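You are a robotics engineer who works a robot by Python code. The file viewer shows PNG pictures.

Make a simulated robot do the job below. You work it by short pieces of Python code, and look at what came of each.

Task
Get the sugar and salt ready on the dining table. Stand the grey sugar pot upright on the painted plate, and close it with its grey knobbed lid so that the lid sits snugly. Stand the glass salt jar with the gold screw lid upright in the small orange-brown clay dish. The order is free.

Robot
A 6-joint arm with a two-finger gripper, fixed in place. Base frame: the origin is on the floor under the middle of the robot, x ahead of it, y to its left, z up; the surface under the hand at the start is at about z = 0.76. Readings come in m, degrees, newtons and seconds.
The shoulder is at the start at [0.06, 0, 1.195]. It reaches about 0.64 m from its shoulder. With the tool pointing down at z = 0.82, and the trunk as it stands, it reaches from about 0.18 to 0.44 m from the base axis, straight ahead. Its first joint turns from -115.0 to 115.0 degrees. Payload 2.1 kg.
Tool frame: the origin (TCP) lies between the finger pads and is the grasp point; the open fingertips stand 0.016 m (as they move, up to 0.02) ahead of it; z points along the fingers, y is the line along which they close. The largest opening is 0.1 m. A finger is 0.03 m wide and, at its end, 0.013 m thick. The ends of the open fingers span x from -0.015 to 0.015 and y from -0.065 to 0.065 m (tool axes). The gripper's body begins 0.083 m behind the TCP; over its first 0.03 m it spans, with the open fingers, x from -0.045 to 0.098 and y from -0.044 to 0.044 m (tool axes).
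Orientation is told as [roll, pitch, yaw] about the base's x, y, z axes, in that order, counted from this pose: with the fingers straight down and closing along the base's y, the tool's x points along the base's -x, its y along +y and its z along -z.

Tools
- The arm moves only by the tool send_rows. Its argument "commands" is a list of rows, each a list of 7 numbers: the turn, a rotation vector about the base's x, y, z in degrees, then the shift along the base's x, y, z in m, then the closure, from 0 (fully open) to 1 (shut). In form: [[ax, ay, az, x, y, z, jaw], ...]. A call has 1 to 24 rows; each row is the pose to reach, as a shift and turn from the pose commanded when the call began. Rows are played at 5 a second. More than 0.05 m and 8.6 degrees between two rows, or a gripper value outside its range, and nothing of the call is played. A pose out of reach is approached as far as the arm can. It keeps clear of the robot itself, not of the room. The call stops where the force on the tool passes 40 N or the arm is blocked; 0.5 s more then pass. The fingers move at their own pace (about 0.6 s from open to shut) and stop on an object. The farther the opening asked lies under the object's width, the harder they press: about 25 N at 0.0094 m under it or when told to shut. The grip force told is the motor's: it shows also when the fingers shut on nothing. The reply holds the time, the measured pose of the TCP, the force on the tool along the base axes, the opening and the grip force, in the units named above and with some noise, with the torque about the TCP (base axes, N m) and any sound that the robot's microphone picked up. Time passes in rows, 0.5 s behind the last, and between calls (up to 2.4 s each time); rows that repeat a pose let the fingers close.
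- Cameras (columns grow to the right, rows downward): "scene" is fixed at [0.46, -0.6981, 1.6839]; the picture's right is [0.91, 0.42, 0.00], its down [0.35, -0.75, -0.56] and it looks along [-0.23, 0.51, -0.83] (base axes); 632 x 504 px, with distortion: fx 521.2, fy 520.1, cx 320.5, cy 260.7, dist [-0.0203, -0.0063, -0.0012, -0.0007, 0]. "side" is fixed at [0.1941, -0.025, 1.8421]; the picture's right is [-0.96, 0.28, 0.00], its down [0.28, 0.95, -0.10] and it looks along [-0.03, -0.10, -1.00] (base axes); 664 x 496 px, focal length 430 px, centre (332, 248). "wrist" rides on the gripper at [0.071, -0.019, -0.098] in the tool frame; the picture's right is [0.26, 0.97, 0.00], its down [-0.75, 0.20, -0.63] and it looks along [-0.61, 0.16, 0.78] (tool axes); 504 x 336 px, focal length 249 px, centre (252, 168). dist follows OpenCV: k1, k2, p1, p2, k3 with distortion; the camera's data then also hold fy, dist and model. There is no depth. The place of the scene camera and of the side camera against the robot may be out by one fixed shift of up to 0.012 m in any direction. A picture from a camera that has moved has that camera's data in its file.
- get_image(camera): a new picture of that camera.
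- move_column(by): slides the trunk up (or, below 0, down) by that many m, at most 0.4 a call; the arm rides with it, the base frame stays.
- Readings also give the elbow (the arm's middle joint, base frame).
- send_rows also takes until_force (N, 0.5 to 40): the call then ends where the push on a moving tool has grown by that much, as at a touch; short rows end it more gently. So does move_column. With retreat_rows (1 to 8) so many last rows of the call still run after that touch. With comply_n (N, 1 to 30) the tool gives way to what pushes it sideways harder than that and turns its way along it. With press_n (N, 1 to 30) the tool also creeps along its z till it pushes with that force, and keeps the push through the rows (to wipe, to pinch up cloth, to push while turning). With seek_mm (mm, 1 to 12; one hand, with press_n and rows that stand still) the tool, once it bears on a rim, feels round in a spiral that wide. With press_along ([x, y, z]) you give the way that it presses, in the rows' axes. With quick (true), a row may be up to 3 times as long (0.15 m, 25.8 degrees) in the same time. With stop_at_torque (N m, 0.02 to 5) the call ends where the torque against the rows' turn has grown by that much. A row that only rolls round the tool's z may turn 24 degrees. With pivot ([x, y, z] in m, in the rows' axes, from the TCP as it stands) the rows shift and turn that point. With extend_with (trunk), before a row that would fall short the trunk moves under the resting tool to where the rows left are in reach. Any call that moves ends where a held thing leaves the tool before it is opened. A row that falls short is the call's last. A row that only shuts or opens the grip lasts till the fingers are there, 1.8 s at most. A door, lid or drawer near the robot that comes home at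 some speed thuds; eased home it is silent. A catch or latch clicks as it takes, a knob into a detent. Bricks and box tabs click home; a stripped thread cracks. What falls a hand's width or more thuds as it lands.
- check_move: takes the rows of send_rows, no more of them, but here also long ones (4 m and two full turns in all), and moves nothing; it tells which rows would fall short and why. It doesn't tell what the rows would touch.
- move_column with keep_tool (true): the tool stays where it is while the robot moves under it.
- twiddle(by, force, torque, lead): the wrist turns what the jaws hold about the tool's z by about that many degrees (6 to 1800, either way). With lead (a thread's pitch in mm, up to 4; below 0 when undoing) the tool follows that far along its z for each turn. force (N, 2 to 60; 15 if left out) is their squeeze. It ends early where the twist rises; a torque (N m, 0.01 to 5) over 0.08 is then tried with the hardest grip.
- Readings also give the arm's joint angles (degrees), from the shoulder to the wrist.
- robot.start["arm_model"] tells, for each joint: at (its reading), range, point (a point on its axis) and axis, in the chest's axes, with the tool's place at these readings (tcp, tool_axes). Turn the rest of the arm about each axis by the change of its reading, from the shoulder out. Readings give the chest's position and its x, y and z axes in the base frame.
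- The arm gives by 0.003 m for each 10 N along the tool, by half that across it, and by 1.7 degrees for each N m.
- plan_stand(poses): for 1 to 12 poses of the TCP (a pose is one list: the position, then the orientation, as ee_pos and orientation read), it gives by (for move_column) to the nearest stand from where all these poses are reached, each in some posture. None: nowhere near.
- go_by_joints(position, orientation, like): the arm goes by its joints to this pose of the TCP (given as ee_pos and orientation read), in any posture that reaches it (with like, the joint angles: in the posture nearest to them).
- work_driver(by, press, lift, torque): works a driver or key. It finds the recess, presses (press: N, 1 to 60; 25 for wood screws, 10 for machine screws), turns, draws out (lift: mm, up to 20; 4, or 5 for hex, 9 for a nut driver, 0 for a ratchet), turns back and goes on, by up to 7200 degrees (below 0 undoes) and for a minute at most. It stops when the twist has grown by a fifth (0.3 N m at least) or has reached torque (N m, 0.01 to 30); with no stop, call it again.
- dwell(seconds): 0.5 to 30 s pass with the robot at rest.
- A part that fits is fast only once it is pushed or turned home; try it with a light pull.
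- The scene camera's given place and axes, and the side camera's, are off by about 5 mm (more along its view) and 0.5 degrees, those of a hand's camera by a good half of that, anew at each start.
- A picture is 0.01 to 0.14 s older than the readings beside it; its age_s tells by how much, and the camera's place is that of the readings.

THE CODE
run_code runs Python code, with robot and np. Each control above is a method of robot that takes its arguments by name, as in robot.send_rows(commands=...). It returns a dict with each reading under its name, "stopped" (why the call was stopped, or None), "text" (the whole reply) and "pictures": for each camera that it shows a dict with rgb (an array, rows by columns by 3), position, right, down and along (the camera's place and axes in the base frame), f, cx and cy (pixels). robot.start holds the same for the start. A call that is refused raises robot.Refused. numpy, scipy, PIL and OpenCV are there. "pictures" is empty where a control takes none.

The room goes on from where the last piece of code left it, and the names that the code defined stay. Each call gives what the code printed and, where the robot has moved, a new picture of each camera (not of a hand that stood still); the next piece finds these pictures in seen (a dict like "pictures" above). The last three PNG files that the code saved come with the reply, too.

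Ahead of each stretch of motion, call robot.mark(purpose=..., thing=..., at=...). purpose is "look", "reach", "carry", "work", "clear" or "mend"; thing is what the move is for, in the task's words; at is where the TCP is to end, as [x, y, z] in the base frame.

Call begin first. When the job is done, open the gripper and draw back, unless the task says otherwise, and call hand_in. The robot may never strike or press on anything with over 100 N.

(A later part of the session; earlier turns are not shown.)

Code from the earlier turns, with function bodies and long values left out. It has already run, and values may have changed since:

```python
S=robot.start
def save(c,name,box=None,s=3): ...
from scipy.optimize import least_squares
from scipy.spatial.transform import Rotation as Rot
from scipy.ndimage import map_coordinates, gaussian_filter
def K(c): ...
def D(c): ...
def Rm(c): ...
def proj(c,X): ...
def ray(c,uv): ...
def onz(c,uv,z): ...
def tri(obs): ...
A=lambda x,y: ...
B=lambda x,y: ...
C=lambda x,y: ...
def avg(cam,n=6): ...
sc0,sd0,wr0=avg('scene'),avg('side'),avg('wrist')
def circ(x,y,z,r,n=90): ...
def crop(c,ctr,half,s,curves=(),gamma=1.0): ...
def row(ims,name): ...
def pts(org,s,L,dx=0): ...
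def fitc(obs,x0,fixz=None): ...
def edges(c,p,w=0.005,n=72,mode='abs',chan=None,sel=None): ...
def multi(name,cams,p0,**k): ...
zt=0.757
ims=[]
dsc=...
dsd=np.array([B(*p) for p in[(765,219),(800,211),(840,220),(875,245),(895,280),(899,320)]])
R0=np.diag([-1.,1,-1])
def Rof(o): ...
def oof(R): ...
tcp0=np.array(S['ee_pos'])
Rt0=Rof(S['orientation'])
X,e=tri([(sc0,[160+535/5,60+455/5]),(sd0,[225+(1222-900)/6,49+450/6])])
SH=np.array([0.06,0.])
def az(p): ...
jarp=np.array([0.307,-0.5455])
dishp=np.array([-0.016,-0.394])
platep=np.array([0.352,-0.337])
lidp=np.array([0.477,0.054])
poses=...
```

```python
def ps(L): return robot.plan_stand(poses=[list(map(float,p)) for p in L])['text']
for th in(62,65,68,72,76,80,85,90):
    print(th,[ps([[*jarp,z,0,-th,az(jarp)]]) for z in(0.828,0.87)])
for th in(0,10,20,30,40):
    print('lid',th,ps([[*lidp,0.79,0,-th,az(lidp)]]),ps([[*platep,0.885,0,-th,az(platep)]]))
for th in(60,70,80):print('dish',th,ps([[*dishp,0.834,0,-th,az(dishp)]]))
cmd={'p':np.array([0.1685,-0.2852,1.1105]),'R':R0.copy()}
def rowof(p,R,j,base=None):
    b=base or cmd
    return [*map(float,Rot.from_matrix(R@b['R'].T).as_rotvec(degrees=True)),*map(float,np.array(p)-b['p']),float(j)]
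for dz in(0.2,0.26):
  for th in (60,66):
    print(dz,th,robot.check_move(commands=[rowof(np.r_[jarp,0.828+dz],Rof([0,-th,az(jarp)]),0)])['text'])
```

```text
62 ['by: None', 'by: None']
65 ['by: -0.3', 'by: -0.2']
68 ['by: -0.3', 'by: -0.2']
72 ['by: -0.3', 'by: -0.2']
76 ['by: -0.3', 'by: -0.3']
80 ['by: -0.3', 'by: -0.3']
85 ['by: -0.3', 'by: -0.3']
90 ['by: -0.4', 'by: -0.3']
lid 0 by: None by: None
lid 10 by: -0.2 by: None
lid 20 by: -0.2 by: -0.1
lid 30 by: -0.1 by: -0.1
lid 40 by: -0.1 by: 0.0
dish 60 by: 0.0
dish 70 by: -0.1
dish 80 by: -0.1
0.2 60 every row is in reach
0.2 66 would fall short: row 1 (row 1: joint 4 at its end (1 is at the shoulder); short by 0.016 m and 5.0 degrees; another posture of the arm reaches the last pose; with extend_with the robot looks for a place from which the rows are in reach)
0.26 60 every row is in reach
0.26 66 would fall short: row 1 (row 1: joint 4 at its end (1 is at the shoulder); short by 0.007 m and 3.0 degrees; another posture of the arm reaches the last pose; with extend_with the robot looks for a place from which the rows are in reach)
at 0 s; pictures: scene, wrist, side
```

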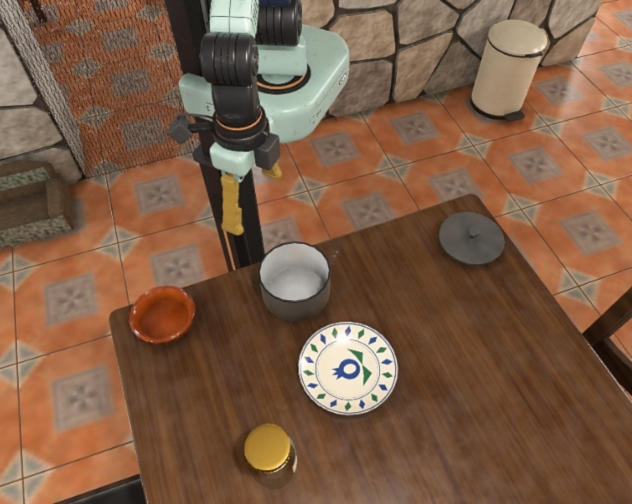

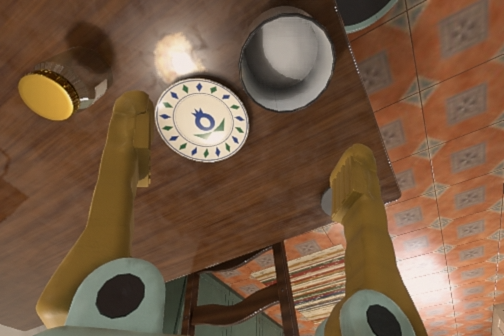

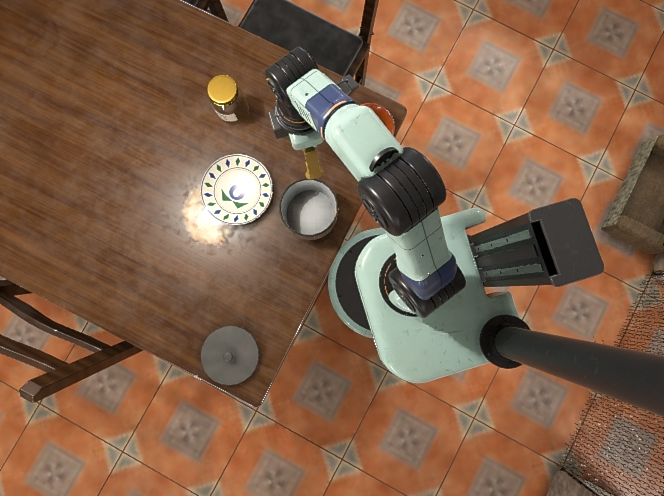

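```python
from scipy.spatial.transform import Slerp
AM=S['arm_model']
def fk(q,chest=1.1956):
    T=np.eye(4)
    for i in range(7):
        a=np.array(AM['axis'][i]);
        if np.linalg.norm(a)<.5: continue
        Rr=Rot.from_rotvec(a/np.linalg.norm(a)*np.radians(q[i]-AM['at'][i])).as_matrix();p=np.array(AM['point'][i])
        M=np.eye(4);M[:3,:3]=Rr;M[:3,3]=p-Rr@p;T=T@M
    return T[:3,:3]@AM['tcp']+T[:3,3]+[0,0,chest],T[:3,:3]@np.array(AM['tool_axes']).T
def ik(p,R,q0,chest):
    def f(q):
        pp,RR=fk(np.r_[q[:2],0,q[2:]],chest);return np.r_[(pp-p)*100,Rot.from_matrix(RR@R.T).as_rotvec()*20]
    r=least_squares(f,np.delete(q0,2));return np.r_[r.x[:2],0,r.x[2:]],r.cost
def ease(n,a=0.3):
    t=np.linspace(0,1,1001);v=np.minimum(1,np.minimum(t,1-t)/a);v=np.sin(v*np.pi/2)+0.02;s=np.cumsum(v);s=(s-s[0])/(s[-1]-s[0])
    return np.interp(np.arange(1,n+1)/n,t,s)
def sample(fn,vmax=0.04,wmax=7.5,nmin=3):
    # fn(s)->(p,R,j); even speed along the path, eased ends
    ss=np.linspace(0,1,201);Q=[fn(s) for s in ss]
    d=[0]+[max(np.linalg.norm(b[0]-a[0])/vmax,np.degrees(Rot.from_matrix(b[1]@a[1].T).magnitude())/wmax,1e-6) for a,b in zip(Q,Q[1:])]
    d=np.cumsum(d);n=max(nmin,int(np.ceil(d[-1]*1.28)))
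    return [fn(s) for s in np.interp(ease(n)*d[-1],d,ss)]
def bez(Ps,s):
    Ps=[np.array(p,float) for p in Ps]
    while len(Ps)>1: Ps=[a*(1-s)+b*s for a,b in zip(Ps,Ps[1:])]
    return Ps[0]
def slerp(Ra,Rb,s): return Rot.from_rotvec(Rot.from_matrix(Rb@Ra.T).as_rotvec()*s).as_matrix()@Ra
def sst(s,a,b): x=np.clip((s-a)/(b-a),0,1);return x*x*(3-2*x)
last=S
def show(path,chest=None,q=None):
    q=np.array(last['joint angles'] if q is None else q,float);chest=chest or last['chest position'][2]
    for p,R,j in path:
        q,c=ik(p,R,q,chest);print(p.round(3),oof(R).round(0),round(j,2),'q',np.delete(q,2).round(0),'cam',(p+R@[0.086,-0.028,-0.116]).round(3),'' if c<1e-6 else 'FAIL')
    return q
def rows(path): return [rowof(*x) for x in path]
def go(path,**k):
    global last
    last=robot.send_rows(commands=rows(path),**k);print(last['text'])
    if last['stopped'] is None: cmd['p'],cmd['R']=np.array(path[-1][0]),path[-1][1]
    else: cmd['p'],cmd['R']=np.array(last['ee_pos']),path[-1][1];print('STOPPED',last['stopped'])
    return last
Rj=Rof([0,-61,az(jarp)]);uj=np.r_[(jarp-SH)/np.linalg.norm(jarp-SH),0]
pre=np.r_[jarp,0.828]-0.065*uj+[0,0,0.07]
W0=cmd['p']-0.22*cmd['R'][:,2];W1=pre+[0,0,0.21]-0.22*Rj[:,2];Ra=cmd['R']
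def fn(s):
    R=slerp(Ra,Rj,s);return (W0*(1-s)+W1*s+0.22*R[:,2],R,0.)
path=sample(fn);show(path);print(len(path),robot.check_move(commands=rows(path))['text'])
```

```text
[ 0.172 -0.288  1.109] [-1. -1. -1.] 0.0 q [ 69.  22.  93.   1.  64. -68.] cam [ 0.084 -0.313  1.224] 
[ 0.182 -0.295  1.104] [-2. -3. -3.] 0.0 q [ 69.  23.  93.   2.  61. -67.] cam [ 0.089 -0.313  1.216] 
[ 0.197 -0.307  1.098] [-4. -7. -7.] 0.0 q [ 69.  24.  93.   5.  56. -64.] cam [ 0.096 -0.314  1.205] 
[ 0.214 -0.322  1.093] [ -6. -12. -11.] 0.0 q [ 68.  26.  94.   8.  50. -61.] cam [ 0.105 -0.316  1.191] 
[ 0.23  -0.339  1.088] [ -8. -17. -16.] 0.0 q [ 68.  27.  94.  12.  43. -59.] cam [ 0.115 -0.318  1.177] 
[ 0.244 -0.357  1.086] [ -9. -22. -21.] 0.0 q [ 68.  29.  94.  16.  36. -57.] cam [ 0.125 -0.321  1.164] 
[ 0.257 -0.375  1.085] [-10. -27. -25.] 0.0 q [ 67.  31.  93.  21.  30. -55.] cam [ 0.135 -0.325  1.151] 
[ 0.267 -0.393  1.086] [-11. -33. -30.] 0.0 q [ 67.  33.  93.  26.  23. -56.] cam [ 0.145 -0.33   1.14 ] 
[ 0.275 -0.412  1.088] [-11. -38. -35.] 0.0 q [ 67.  35.  93.  35.  17. -59.] cam [ 0.156 -0.336  1.128] 
[ 0.28  -0.43   1.091] [-10. -44. -40.] 0.0 q [ 67.  37.  92.  50.  11. -69.] cam [ 0.166 -0.342  1.118] 
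[ 0.283 -0.448  1.096] [ -9. -49. -46.] 0.0 q [  66.   39.   91.   88.    6. -101.] cam [ 0.175 -0.349  1.109] 
[ 0.284 -0.464  1.1  ] [ -7. -54. -53.] 0.0 q [  66.   41.   91.  144.    7. -152.] cam [ 0.183 -0.356  1.1  ] 
[ 0.282 -0.476  1.104] [ -4. -58. -59.] 0.0 q [  66.   43.   90.  168.   10. -172.] cam [ 0.19  -0.362  1.094] 
[ 0.281 -0.484  1.107] [ -1. -60. -64.] 0.0 q [  66.   44.   89.  177.   13. -179.] cam [ 0.194 -0.366  1.09 ] 
[ 0.28  -0.486  1.108] [ -0. -61. -66.] 0.0 q [  66.   44.   89.  180.   14. -180.] cam [ 0.196 -0.367  1.089] 
15 would fall short: row 14, 15 (row 14: joint 4 at its end (1 is at the shoulder); short by 0.006 m and 4.0 degrees; another posture of the arm reaches the last pose; with extend_with the robot looks for a place from which the rows are in reach)
at 0 s; pictures: scene, wrist, side
```

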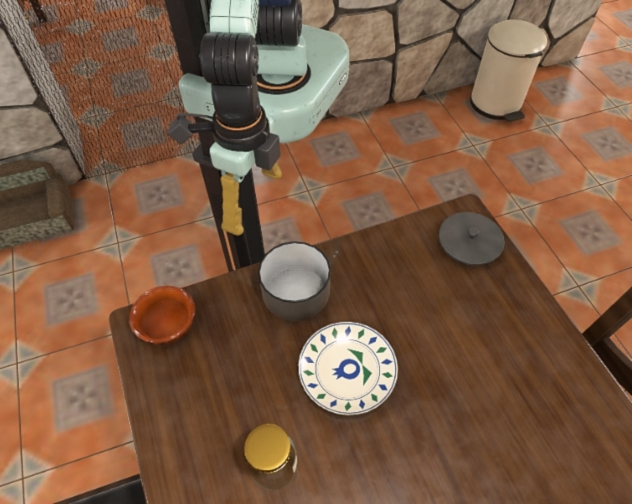

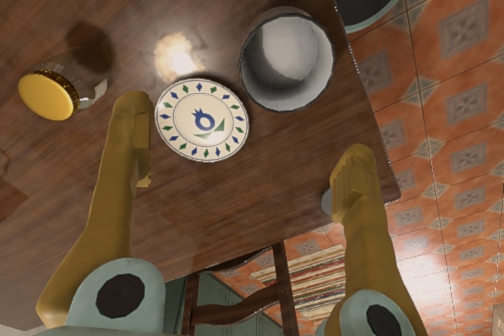

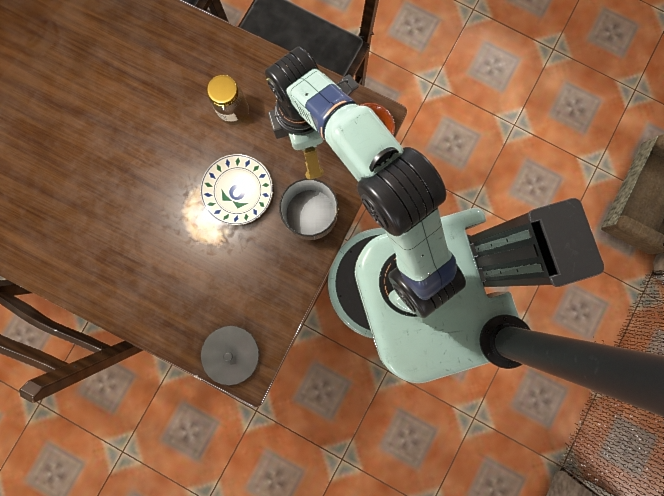

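```python
TJ=63;ZJ=0.829;DC=0.20
Rj=Rof([0,-TJ,az(jarp)])
pre=np.r_[jarp,ZJ]-0.065*uj+[0,0,0.065]
qa=np.array(AM['at']);qb,c=ik(pre+[0,0,DC],Rj,np.array([66,44,0,89,0,-14,0.]),1.1956);print(qb,c)
print('grasp',ik(np.r_[jarp,ZJ],Rj,qb,1.1956-DC))
cmd['p'],cmd['R']=fk(qa);cmd['R']=R0.copy()
def orth(R): return Rot.from_matrix(R).as_matrix()
def fn(s):
    p,R=fk(qa*(1-s)+qb*s);return p,orth(R),0.
path=sample(fn);show(path);print(len(path),robot.check_move(commands=rows(path))['text'])
extra=[(np.r_[jarp,ZJ+DC],Rj,0),(np.r_[jarp,ZJ+DC+0.06]-0.01*uj,Rj,0)]
for s in(0.2,0.4,0.6,0.8,1):
    p=jarp*(1-s)+dishp*s;extra.append((np.r_[p,ZJ+DC+0.07],Rof([0,-TJ,az(p)]),0))
extra.append((np.r_[p,ZJ+DC],Rof([0,-TJ,az(p)]),0))
show(extra,q=qb);print(robot.check_move(commands=rows(path+extra))['text'])
```

```text
[ 65.6425  46.9165   0.      90.8116  -0.0218 -20.7255   0.0129] 1.9538230206369606e-18
grasp (array([65.6414, 76.419 ,  0.    , 47.8769, -0.0453, -7.2932,  0.0372]), np.float64(5.909544626366059e-23))
[ 0.17  -0.289  1.109] [-1. -0. -1.] 0.0 q [ 69.  22.  93.  -0.  64. -68.] cam [ 0.083 -0.314  1.225] 
[ 0.175 -0.3    1.104] [-3. -1. -3.] 0.0 q [ 69.  23.  93.  -0.  61. -66.] cam [ 0.085 -0.316  1.22 ] 
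[ 0.183 -0.316  1.098] [-6. -3. -7.] 0.0 q [ 69.  25.  92.  -0.  56. -61.] cam [ 0.089 -0.319  1.211] 
[ 0.192 -0.335  1.091] [-10.  -6. -12.] 0.0 q [ 69.  27.  92.  -0.  50. -56.] cam [ 0.093 -0.323  1.2  ] 
[ 0.202 -0.355  1.086] [-13. -10. -16.] 0.0 q [ 68.  28.  92.  -0.  43. -51.] cam [ 0.099 -0.327  1.187] 
[ 0.212 -0.374  1.081] [-16. -15. -20.] 0.0 q [ 68.  30.  92.  -0.  36. -45.] cam [ 0.106 -0.33   1.174] 
[ 0.221 -0.393  1.078] [-18. -20. -25.] 0.0 q [ 68.  32.  92.  -0.  29. -40.] cam [ 0.114 -0.334  1.16 ] 
[ 0.231 -0.41   1.077] [-19. -26. -29.] 0.0 q [ 67.  34.  92.  -0.  22. -34.] cam [ 0.123 -0.338  1.146] 
[ 0.24  -0.426  1.076] [-20. -32. -33.] 0.0 q [ 67.  36.  92.  -0.  15. -29.] cam [ 0.133 -0.342  1.133] 
[ 0.249 -0.441  1.077] [-19. -38. -37.] 0.0 q [ 67.  38.  91.  -0.   8. -23.] cam [ 0.143 -0.347  1.119] 
[ 0.257 -0.454  1.08 ] [-18. -44. -41.] 0.0 q [ 67.  40.  91.  -0.   2. -18.] cam [ 0.155 -0.352  1.106] 
[ 0.265 -0.466  1.083] [-15. -50. -47.] 0.0 q [ 66.  42.  91.  -0.  -5. -12.] cam [ 0.167 -0.357  1.094] 
[ 0.271 -0.475  1.087] [-11. -55. -53.] 0.0 q [ 66.  44.  91.  -0. -11.  -8.] cam [ 0.178 -0.361  1.084] 
[ 0.276 -0.481  1.09 ] [ -6. -60. -59.] 0.0 q [ 66.  46.  91.  -0. -16.  -4.] cam [ 0.187 -0.365  1.076] 
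[ 0.279 -0.485  1.093] [ -2. -62. -64.] 0.0 q [ 66.  47.  91.  -0. -20.  -1.] cam [ 0.194 -0.367  1.072] 
[ 0.28  -0.486  1.094] [  0. -63. -66.] 0.0 q [ 66.  47.  91.  -0. -21.   0.] cam [ 0.196 -0.368  1.07 ] 
16 every row is in reach
[ 0.307 -0.546  1.029] [  0. -63. -66.] 0 q [66. 76. 48. -0. -7.  0.] cam [ 0.223 -0.427  1.005] 
[ 0.303 -0.536  1.089] [  0. -63. -66.] 0 q [66. 62. 61. -0. -6.  0.] cam [ 0.219 -0.418  1.065] 
[ 0.242 -0.515  1.099] [ -0. -63. -71.] 0 q [ 71.  49.  85.  -0. -17.   0.] cam [ 0.168 -0.39   1.075] 
[ 0.178 -0.485  1.099] [ -0. -63. -76.] 0 q [ 76.  39. 105.  -0. -28.   0.] cam [ 0.117 -0.353  1.075] 
[ 0.113 -0.455  1.099] [ -0. -63. -83.] 0 q [ 83.  32. 120.  -0. -36.   0.] cam [ 0.069 -0.316  1.075] 
[ 0.049 -0.424  1.099] [  0. -63. -92.] 0 q [ 92.  27. 131.  -0. -42.   0.] cam [ 0.024 -0.281  1.075] 
[-0.016 -0.394  1.099] [   0.  -63. -101.] 0 q [101.  24. 139.  -0. -46.   0.] cam [-0.017 -0.249  1.075] 
[-0.016 -0.394  1.029] [   0.  -63. -101.] 0 q [101.  45. 135.  -0. -63.   0.] cam [-0.017 -0.249  1.005] 
every row is in reach
at 0 s; pictures: scene, wrist, side
```

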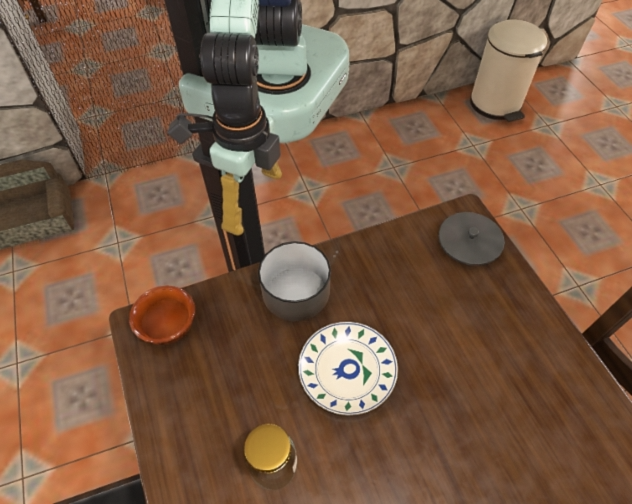

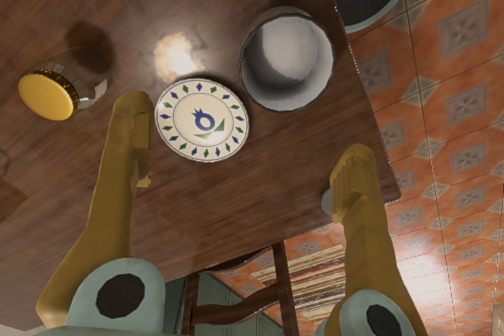

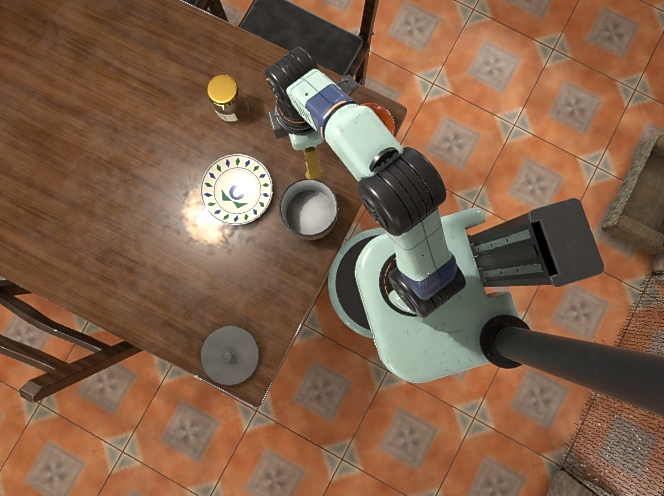

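```python
robot.mark(purpose='reach',thing='glass salt jar with the gold screw lid',at=[float(jarp[0]),float(jarp[1]),ZJ])
r=go(path)
print(cmd['p'],oof(cmd['R']))
```

```text
time_s: 3.6
ee_pos: [0.2819, -0.487, 1.0913]
orientation: [0.2, -62.8, -66.0]
ft_force: [-0.4, 0.5, 0.3]
wrist_torque: [0.0, 0.02, 0.02]
finger_gap: 0.0999
grip_force: 0.0
joint angles: [65.4, 47.0, 0.0, 90.5, 0.8, -20.3, -0.5]
elbow: [0.1342, -0.1614, 1.3222]
joints allow a turn about the tool's z of: [170.0, -170.0]
trunk travel left (down, up): [-0.83, 0.16]
chest position: [-0.0002, -0.0001, 1.1956]
chest axes: [[1.0, 0.0, -0.0001], [0.0, 1.0, 0.0001], [0.0001, -0.0001, 1.0]]
[ 0.2802 -0.4863  1.094 ] [  0.     -63.     -65.6392]
at 4 s; pictures: scene, wrist, side
```

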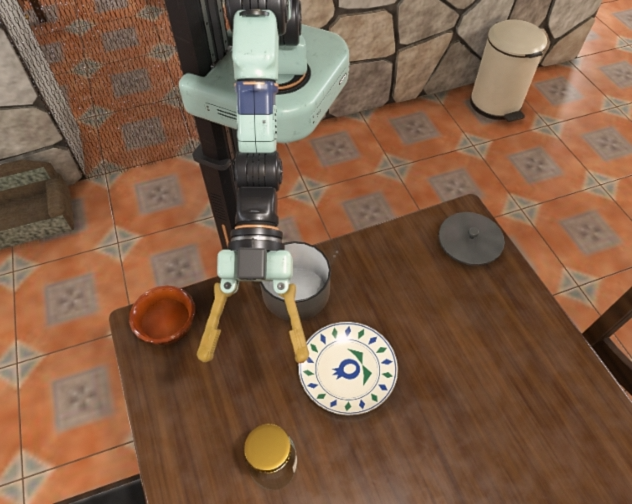

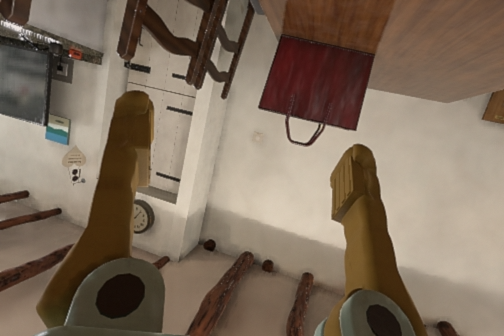

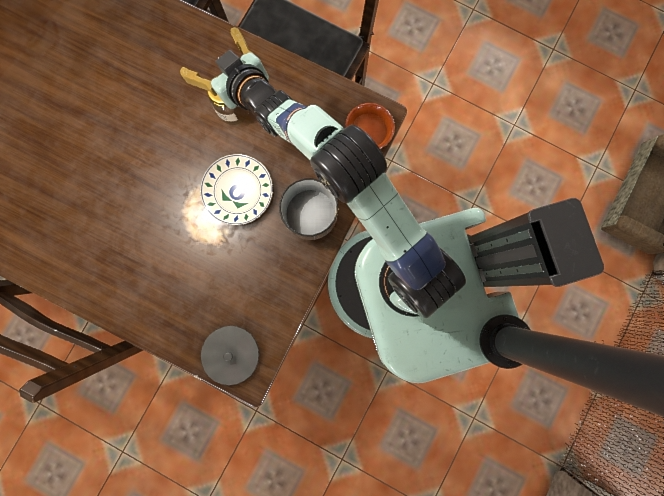

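```python
LOG=[('start',S,{'scene':sc0,'side':sd0,'wrist':wr0}),('hi',last,dict(seen))]
def toolpts(L,r=None):
    r=r or last;return np.array(r['ee_pos'])+np.atleast_2d(L)@Rof(r['orientation']).T
tips=toolpts([[x,y,0.016] for x in np.linspace(-.015,.015,7) for y in(-.065,-.05,.05,.065)])
axis=toolpts([[0,0,z] for z in np.linspace(-.22,0,23)])
row([crop(seen['scene'],toolpts([0,0,-.04])[0],75,6,[tips,axis],gamma=0.7),crop(seen['side'],toolpts([0,0,-.04])[0],50,9,[tips,axis],gamma=0.7)],'a.png')
dish,o_dish=multi('dish',[seen['scene'],seen['side']],[-0.017,-0.395,0.79,0.063],mode='fall',chan=[1,-1,0],w=0.006)
row([crop(seen[k],dish[:3],45,8,[circ(*dish)],gamma=0.7) for k in('scene','side')],'b.png')
```

```text
crop origin 187 241 scale 6
crop origin 174 20 scale 9
dish [-0.0161 -0.3959  0.7916  0.0617] 2.33
    (array([-0.0179, -0.3966,  0.7916,  0.062 ]), np.float64(1.6636857304217123))
    (array([-0.0141, -0.3947,  0.7916,  0.0619]), np.float64(2.0952649050316543))
crop origin 117 268 scale 8
crop origin 325 80 scale 8
at 4 s; pictures: a.png, b.png
```

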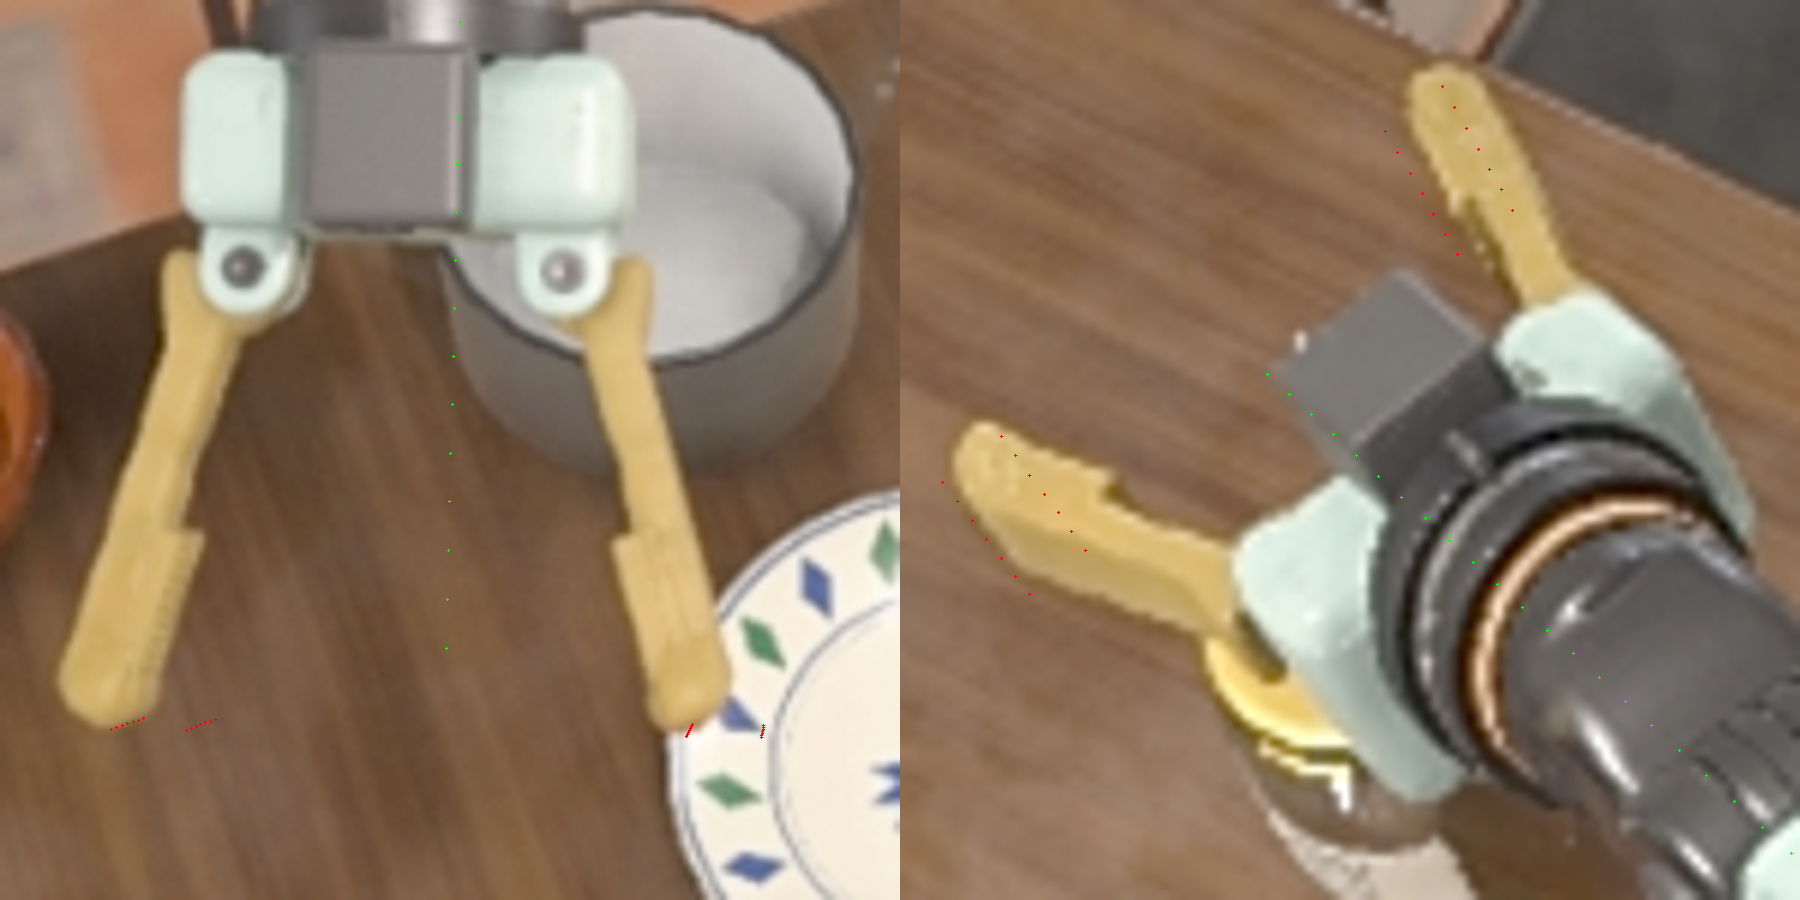

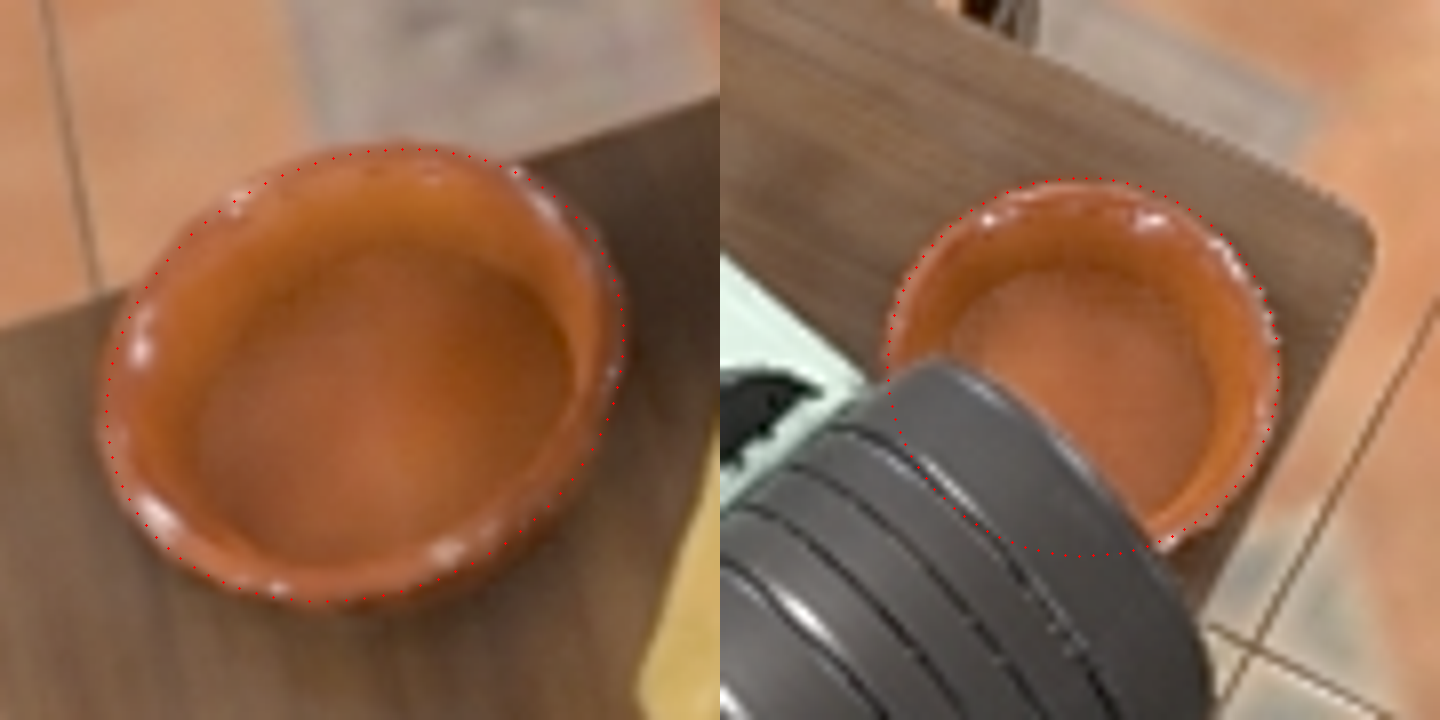

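```python
last=robot.move_column(by=-DC);print(last['text']);cmd['p']=cmd['p']-[0,0,DC]
```

```text
time_s: 6.6
ee_pos: [0.2806, -0.4868, 0.8949]
orientation: [-0.1, -62.8, -65.7]
ft_force: [-0.8, -0.1, -0.1]
wrist_torque: [0.01, -0.02, 0.04]
finger_gap: 0.0999
grip_force: 0.1
joint angles: [65.5, 46.8, 0.0, 90.5, 0.7, -20.1, -0.5]
elbow: [0.1341, -0.1631, 1.1208]
trunk travel left (down, up): [-0.63, 0.36]
chest position: [0.0001, -0.0004, 0.9944]
chest axes: [[1.0, 0.0, 0.0], [0.0, 1.0, 0.0001], [0.0, -0.0001, 1.0]]
at 7 s; pictures: scene, wrist, side
```

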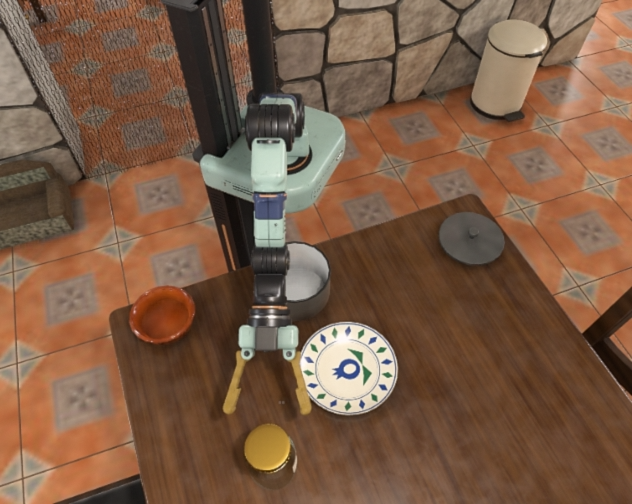

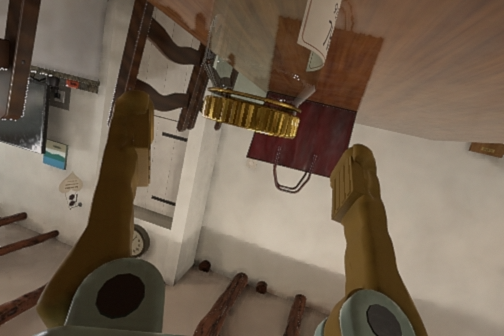

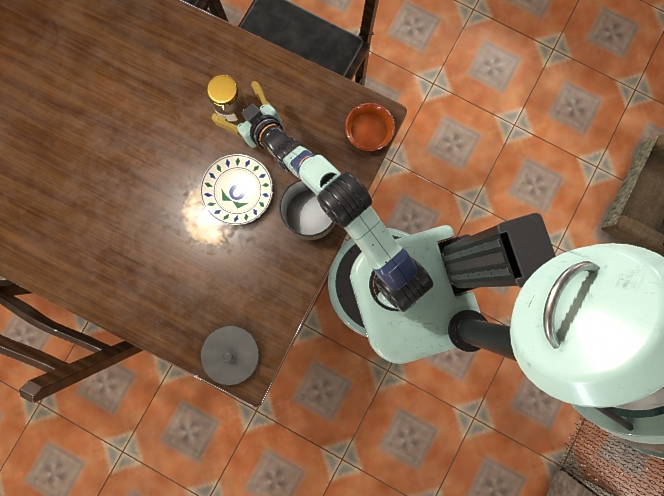

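```python
LOG.append(('prejar',last,dict(seen)))
w=seen['wrist'];print({k:v for k,v in w.items() if k!='rgb'})
jp=(0.310,-0.544)
row([crop(w,[*jp,0.87],110,5,[circ(*jp,0.8817,0.034),circ(*jp,0.866,0.034),circ(*jp,0.845,0.039),circ(*jp,0.81,0.039)],gamma=0.7)],'a.png')
tips=toolpts([[x,y,0.016] for x in np.linspace(-.015,.015,7) for y in(-.065,-.05,.05,.065)])
axis=toolpts([[0,0,z] for z in np.linspace(-.22,0,23)])
row([crop(seen['scene'],toolpts([0,0,0])[0],75,6,[tips,axis],gamma=0.7),crop(seen['side'],toolpts([0,0,0])[0],50,9,[tips,axis],gamma=0.7)],'b.png')
dish,o_dish=multi('dish',[seen['scene'],seen['side']],[-0.017,-0.395,0.79,0.063],mode='fall',chan=[1,-1,0],w=0.006)
row([crop(seen[k],dish[:3],45,8,[circ(*dish),circ(*dish[:2],0.763,0.047)],gamma=0.7) for k in('scene','side')],'c.png')
```

```text
{'position': array([ 0.2134, -0.3853,  0.8762]), 'right': array([ 0.8318,  0.5058, -0.2285]), 'down': array([0.0927, 0.2793, 0.9558]), 'along': array([ 0.5473, -0.8162,  0.1855]), 'f': 249.1, 'cx': 252.0, 'cy': 168.0, 'age_s': 0.03}
crop origin 144 1 scale 5
crop origin 197 326 scale 6
crop origin 188 57 scale 9
dish [-0.0152 -0.395   0.7918  0.0622] 1.79
    (array([-0.0169, -0.3959,  0.7918,  0.0623]), np.float64(1.4404689804249842))
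    (array([-0.0136, -0.3941,  0.7918,  0.0623]), np.float64(0.9827362936369844))
crop origin 118 268 scale 8
crop origin 325 81 scale 8
at 7 s; pictures: a.png, b.png, c.png
```

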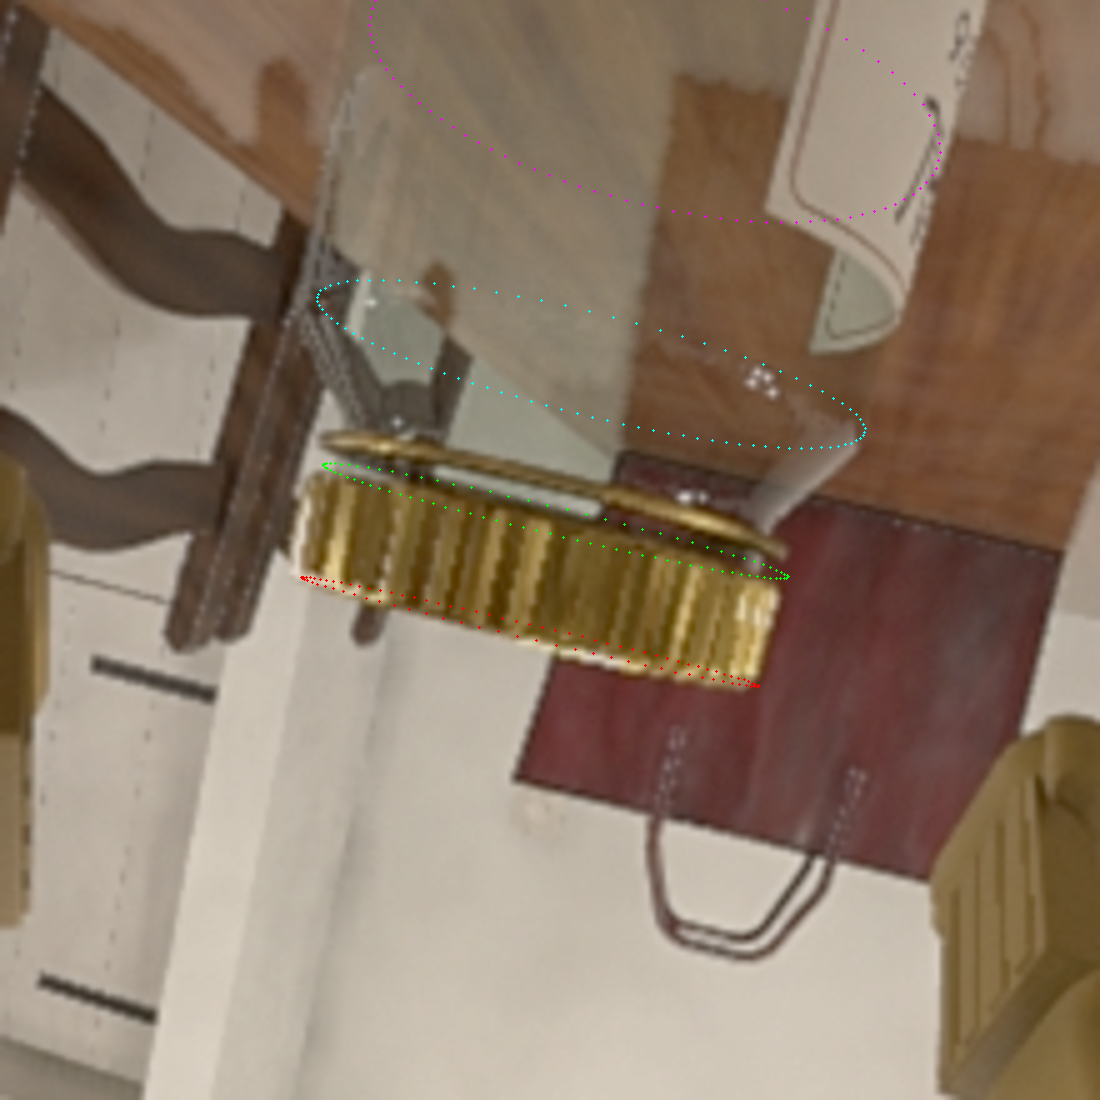

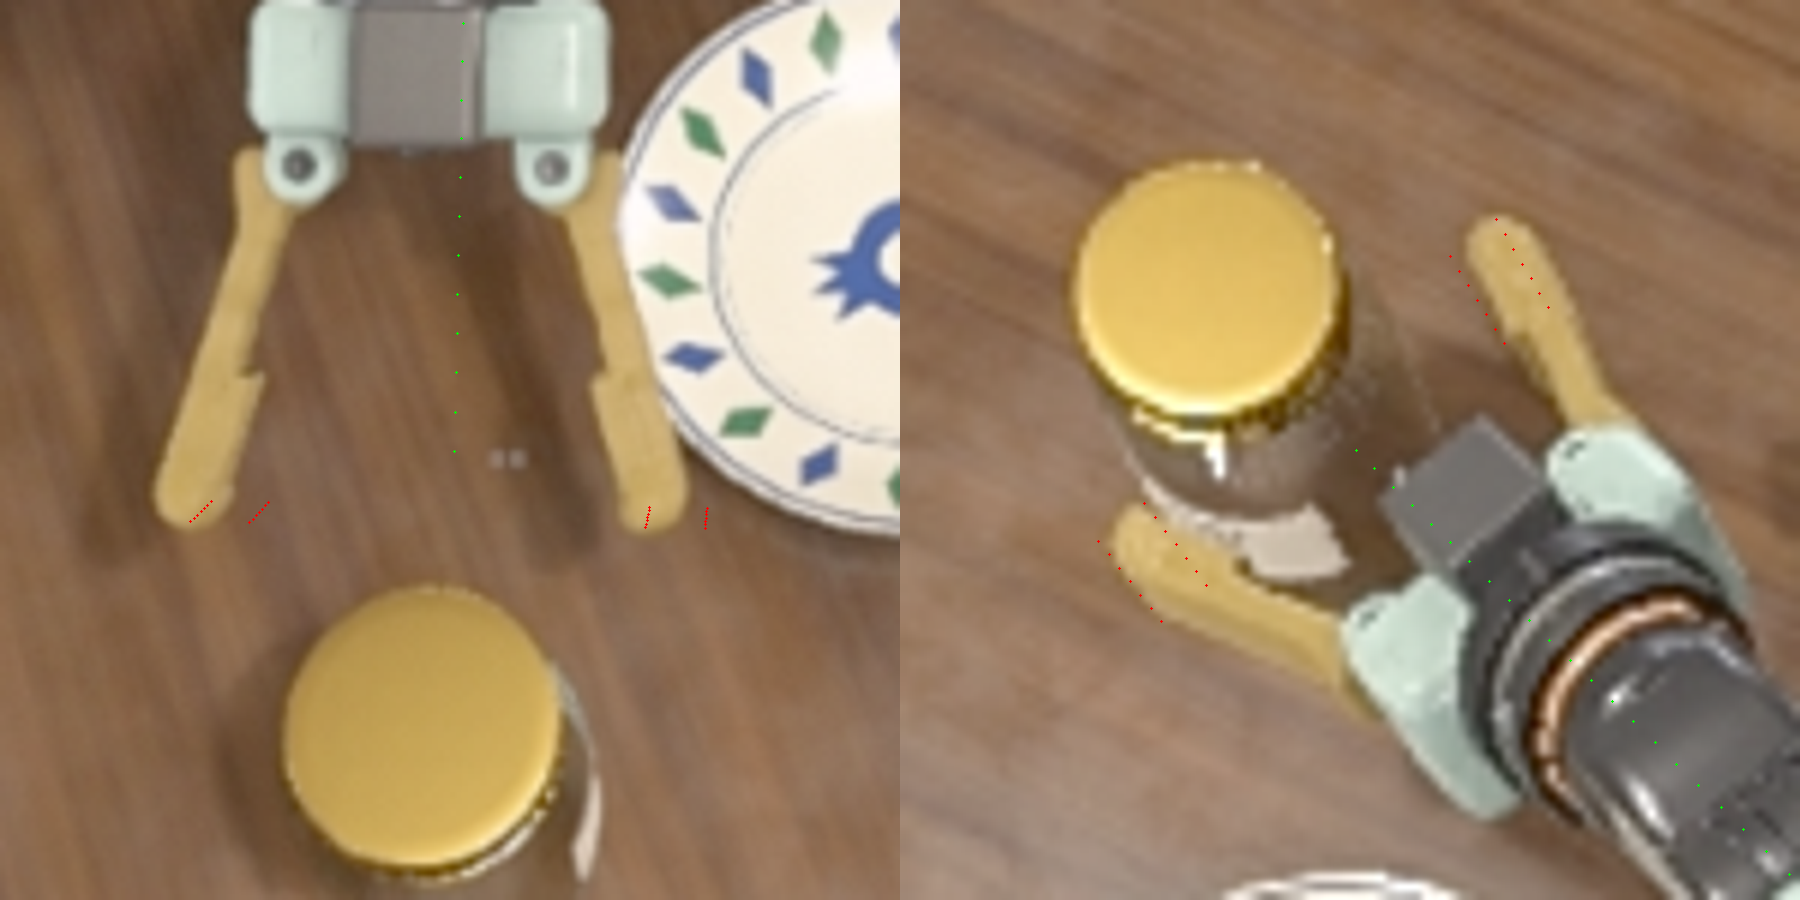

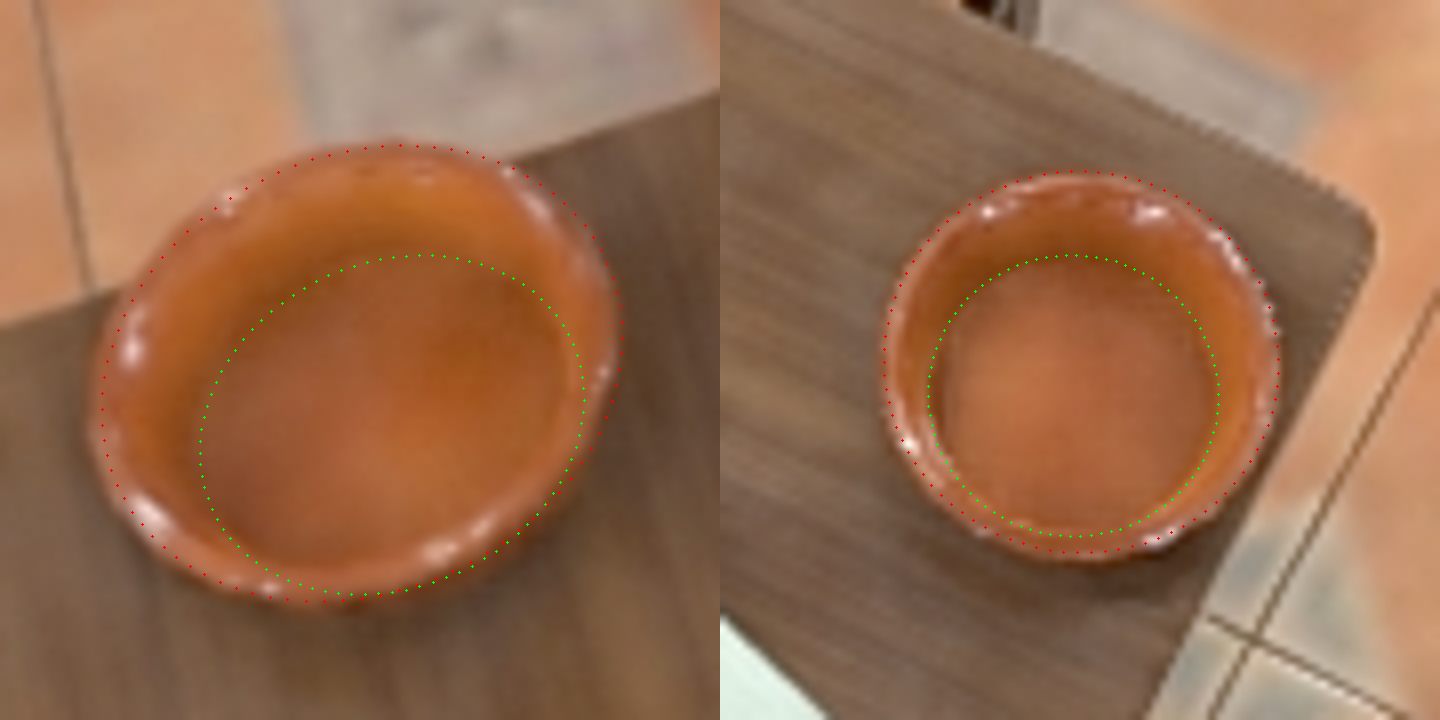

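```python
jarp=np.array([0.3095,-0.544]);uj=np.r_[(jarp-SH)/np.linalg.norm(jarp-SH),0]
G=np.r_[jarp,0.828]-0.002*uj;p0=cmd['p'].copy()
def fn(s):
    p=bez([p0,G-0.035*uj+[0,0,0.02],G],s);return p,Rof([0,-TJ,az(p)]),0.
path=sample(fn,vmax=0.018);show(path)
print(robot.check_move(commands=rows(path))['text'])
r=go(path)
if r['stopped'] is None and np.linalg.norm(r['ft_force'])<4:
    r=go([(G,path[-1][1],1.0)])
```

```text
[ 0.282 -0.489  0.889] [  0. -63. -66.] 0.0 q [ 66.  48.  89.  -0. -21.   0.] cam [ 0.198 -0.371  0.865] 
[ 0.286 -0.496  0.876] [ -0. -63. -66.] 0.0 q [ 66.  52.  85.  -0. -20.   0.] cam [ 0.201 -0.378  0.852] 
[ 0.291 -0.505  0.863] [  0. -63. -65.] 0.0 q [ 65.  57.  80.  -0. -20.   0.] cam [ 0.206 -0.387  0.839] 
[ 0.296 -0.515  0.851] [ -0. -63. -65.] 0.0 q [ 65.  62.  73.  -0. -18.   0.] cam [ 0.211 -0.398  0.827] 
[ 0.301 -0.527  0.84 ] [ -0. -63. -65.] 0.0 q [ 65.  67.  65.  -0. -15.   0.] cam [ 0.217 -0.409  0.816] 
[ 0.306 -0.537  0.831] [  0. -63. -65.] 0.0 q [ 65.  73.  55.  -0. -11.   0.] cam [ 0.222 -0.42   0.807] 
[ 0.309 -0.542  0.828] [  0. -63. -65.] 0.0 q [65. 75. 50. -0. -8.  0.] cam [ 0.224 -0.424  0.804] 
every row is in reach
time_s: 8.4
ee_pos: [0.3105, -0.5405, 0.8257]
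orientation: [0.0, -62.9, -65.4]
ft_force: [-0.4, -0.2, 0.0]
wrist_torque: [-0.01, -0.02, 0.02]
finger_gap: 0.0999
grip_force: 0.1
joint angles: [65.1, 75.5, 0.0, 50.7, 1.8, -9.1, -1.7]
elbow: [0.1529, -0.1979, 1.0227]
joints allow a turn about the tool's z of: [180.0, -170.0]
trunk travel left (down, up): [-0.63, 0.36]
chest position: [0.0002, -0.0004, 0.9944]
chest axes: [[1.0, 0.0, -0.0001], [0.0, 1.0, 0.0], [0.0001, 0.0, 1.0]]
time_s: 9.5
ee_pos: [0.3101, -0.5409, 0.8261]
orientation: [0.3, -63.1, -65.6]
ft_force: [-0.2, -0.4, 0.6]
mean force: [-0.21, 0.02, 0.03]
wrist_torque: [0.01, -0.02, -0.02]
finger_gap: 0.0837
grip_force: 24.7
joint angles: [65.2, 75.5, 0.0, 50.6, 0.9, -9.0, -0.6]
elbow: [0.1529, -0.1979, 1.0227]
joints allow a turn about the tool's z of: [180.0, -170.0]
trunk travel left (down, up): [-0.63, 0.36]
chest position: [-0.0, -0.0004, 0.9944]
chest axes: [[1.0, -0.0001, 0.0001], [0.0001, 1.0, 0.0001], [-0.0001, -0.0001, 1.0]]
at 10 s; pictures: scene, wrist, side
```

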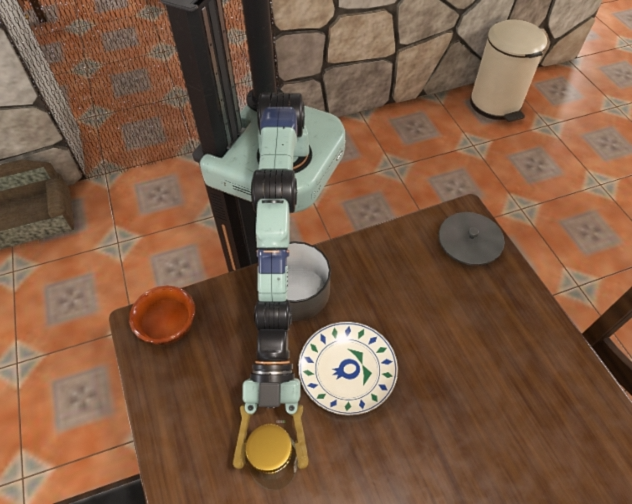

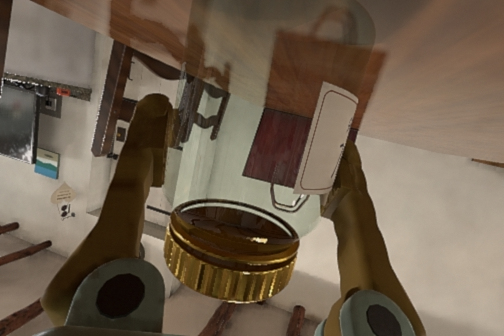

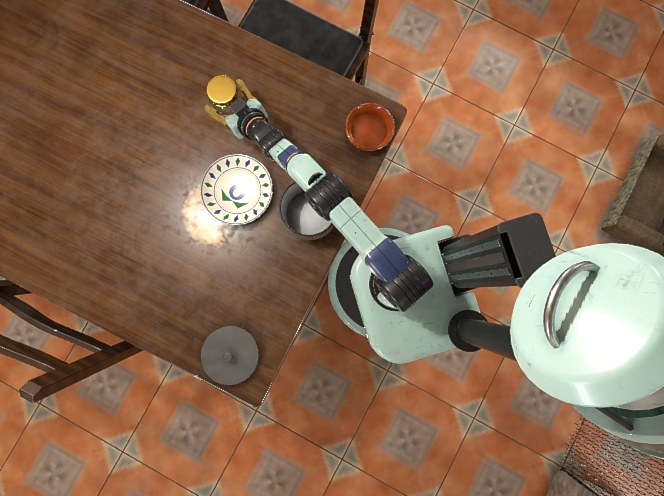

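```python
LOG.append(('gripjar',last,dict(seen)))
_=multi('jar',[seen['scene'],seen['side']],[0.308,-0.547,0.8817,0.034],mode='fall',w=0.005)
for k in('scene','side'):
    print(k,fitc([(seen[k],edges(seen[k],_[0],mode='fall'))],_[0],0.8817))
w=seen['wrist'];jp=(0.3115,-0.5445)
row([crop(w,[*jp,0.84],150,4,[circ(*jp,0.8817,0.034),circ(*jp,0.8675,0.035),circ(*jp,0.845,0.04),circ(*jp,0.81,0.04),circ(*jp,0.76,0.04)],gamma=0.7)],'a.png')
dishp=np.array([-0.0105,-0.393]);ud=np.r_[(dishp-SH)/np.linalg.norm(dishp-SH),0]
Dp=np.r_[dishp,0.828+0.05]-0.003*ud
def fn(s):
    p=bez([G,G+[0,0,0.085]-0.005*uj,Dp+[0,0,0.045]+(G-Dp)*0.1,Dp],s);return p,Rof([0,-TJ,az(p)]),1.
path=sample(fn,vmax=0.028);show(path)
print(robot.check_move(commands=rows(path))['text'])
```

```text
jar [ 0.3069 -0.5469  0.8819  0.0342] 1.71
    (array([ 0.3048, -0.548 ,  0.8819,  0.0342]), np.float64(0.6058739089837955))
    (array([ 0.309 , -0.546 ,  0.8819,  0.0342]), np.float64(0.5759581082855929))
scene (array([ 0.3048, -0.5479,  0.8817,  0.0343]), np.float64(0.6150632528521983))
side (array([ 0.309 , -0.5461,  0.8817,  0.0342]), np.float64(0.5681944769604458))
crop origin 97 32 scale 4
[ 0.308 -0.542  0.832] [ -0. -63. -65.] 1.0 q [65. 74. 51. -0. -8.  0.] cam [ 0.224 -0.424  0.808] 
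[ 0.305 -0.54   0.843] [  0. -63. -66.] 1.0 q [66. 71. 55. -0. -9.  0.] cam [ 0.221 -0.422  0.819] 
[ 0.295 -0.534  0.857] [  0. -63. -66.] 1.0 q [ 66.  65.  63.  -0. -11.   0.] cam [ 0.212 -0.415  0.833] 
[ 0.277 -0.526  0.87 ] [ -0. -63. -68.] 1.0 q [ 68.  59.  73.  -0. -15.   0.] cam [ 0.197 -0.405  0.846] 
[ 0.256 -0.515  0.88 ] [ -0. -63. -69.] 1.0 q [ 69.  53.  83.  -0. -18.   0.] cam [ 0.179 -0.392  0.856] 
[ 0.232 -0.504  0.888] [  0. -63. -71.] 1.0 q [ 71.  48.  91.  -0. -22.   0.] cam [ 0.16  -0.378  0.864] 
[ 0.208 -0.493  0.893] [  0. -63. -73.] 1.0 q [ 73.  43.  99.  -0. -25.   0.] cam [ 0.14  -0.364  0.869] 
[ 0.184 -0.481  0.897] [ -0. -63. -76.] 1.0 q [ 76.  39. 106.  -0. -28.   0.] cam [ 0.121 -0.35   0.873] 
[ 0.16 -0.47  0.9 ] [ -0. -63. -78.] 1.0 q [ 78.  36. 112.  -0. -31.   0.] cam [ 0.103 -0.336  0.876] 
[ 0.135 -0.458  0.902] [  0. -63. -81.] 1.0 q [ 81.  33. 118.  -0. -34.   0.] cam [ 0.084 -0.322  0.878] 
[ 0.111 -0.447  0.902] [ -0. -63. -84.] 1.0 q [ 84.  30. 123.  -0. -36.   0.] cam [ 0.067 -0.308  0.878] 
[ 0.086 -0.435  0.902] [  0. -63. -87.] 1.0 q [ 87.  28. 128.  -0. -39.   0.] cam [ 0.05  -0.295  0.878] 
[ 0.062 -0.424  0.9  ] [ -0. -63. -90.] 1.0 q [ 90.  27. 132.  -0. -41.   0.] cam [ 0.033 -0.281  0.876] 
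[ 0.038 -0.413  0.897] [  0. -63. -93.] 1.0 q [ 93.  26. 135.  -0. -44.   0.] cam [ 0.018 -0.269  0.873] 
[ 0.018 -0.403  0.892] [  0. -63. -96.] 1.0 q [ 96.  26. 137.  -0. -47.   0.] cam [ 0.005 -0.258  0.868] 
[ 0.002 -0.396  0.887] [  0. -63. -98.] 1.0 q [ 98.  27. 139.  -0. -49.   0.] cam [-0.005 -0.251  0.863] 
[-0.007 -0.391  0.881] [   0.  -63. -100.] 1.0 q [100.  29. 140.  -0. -51.   0.] cam [-0.011 -0.246  0.857] 
[-0.01  -0.39   0.878] [   0.  -63. -100.] 1.0 q [100.  29. 140.  -0. -52.   0.] cam [-0.012 -0.245  0.854] 
every row is in reach
at 10 s; pictures: scene, wrist, side, a.png
```

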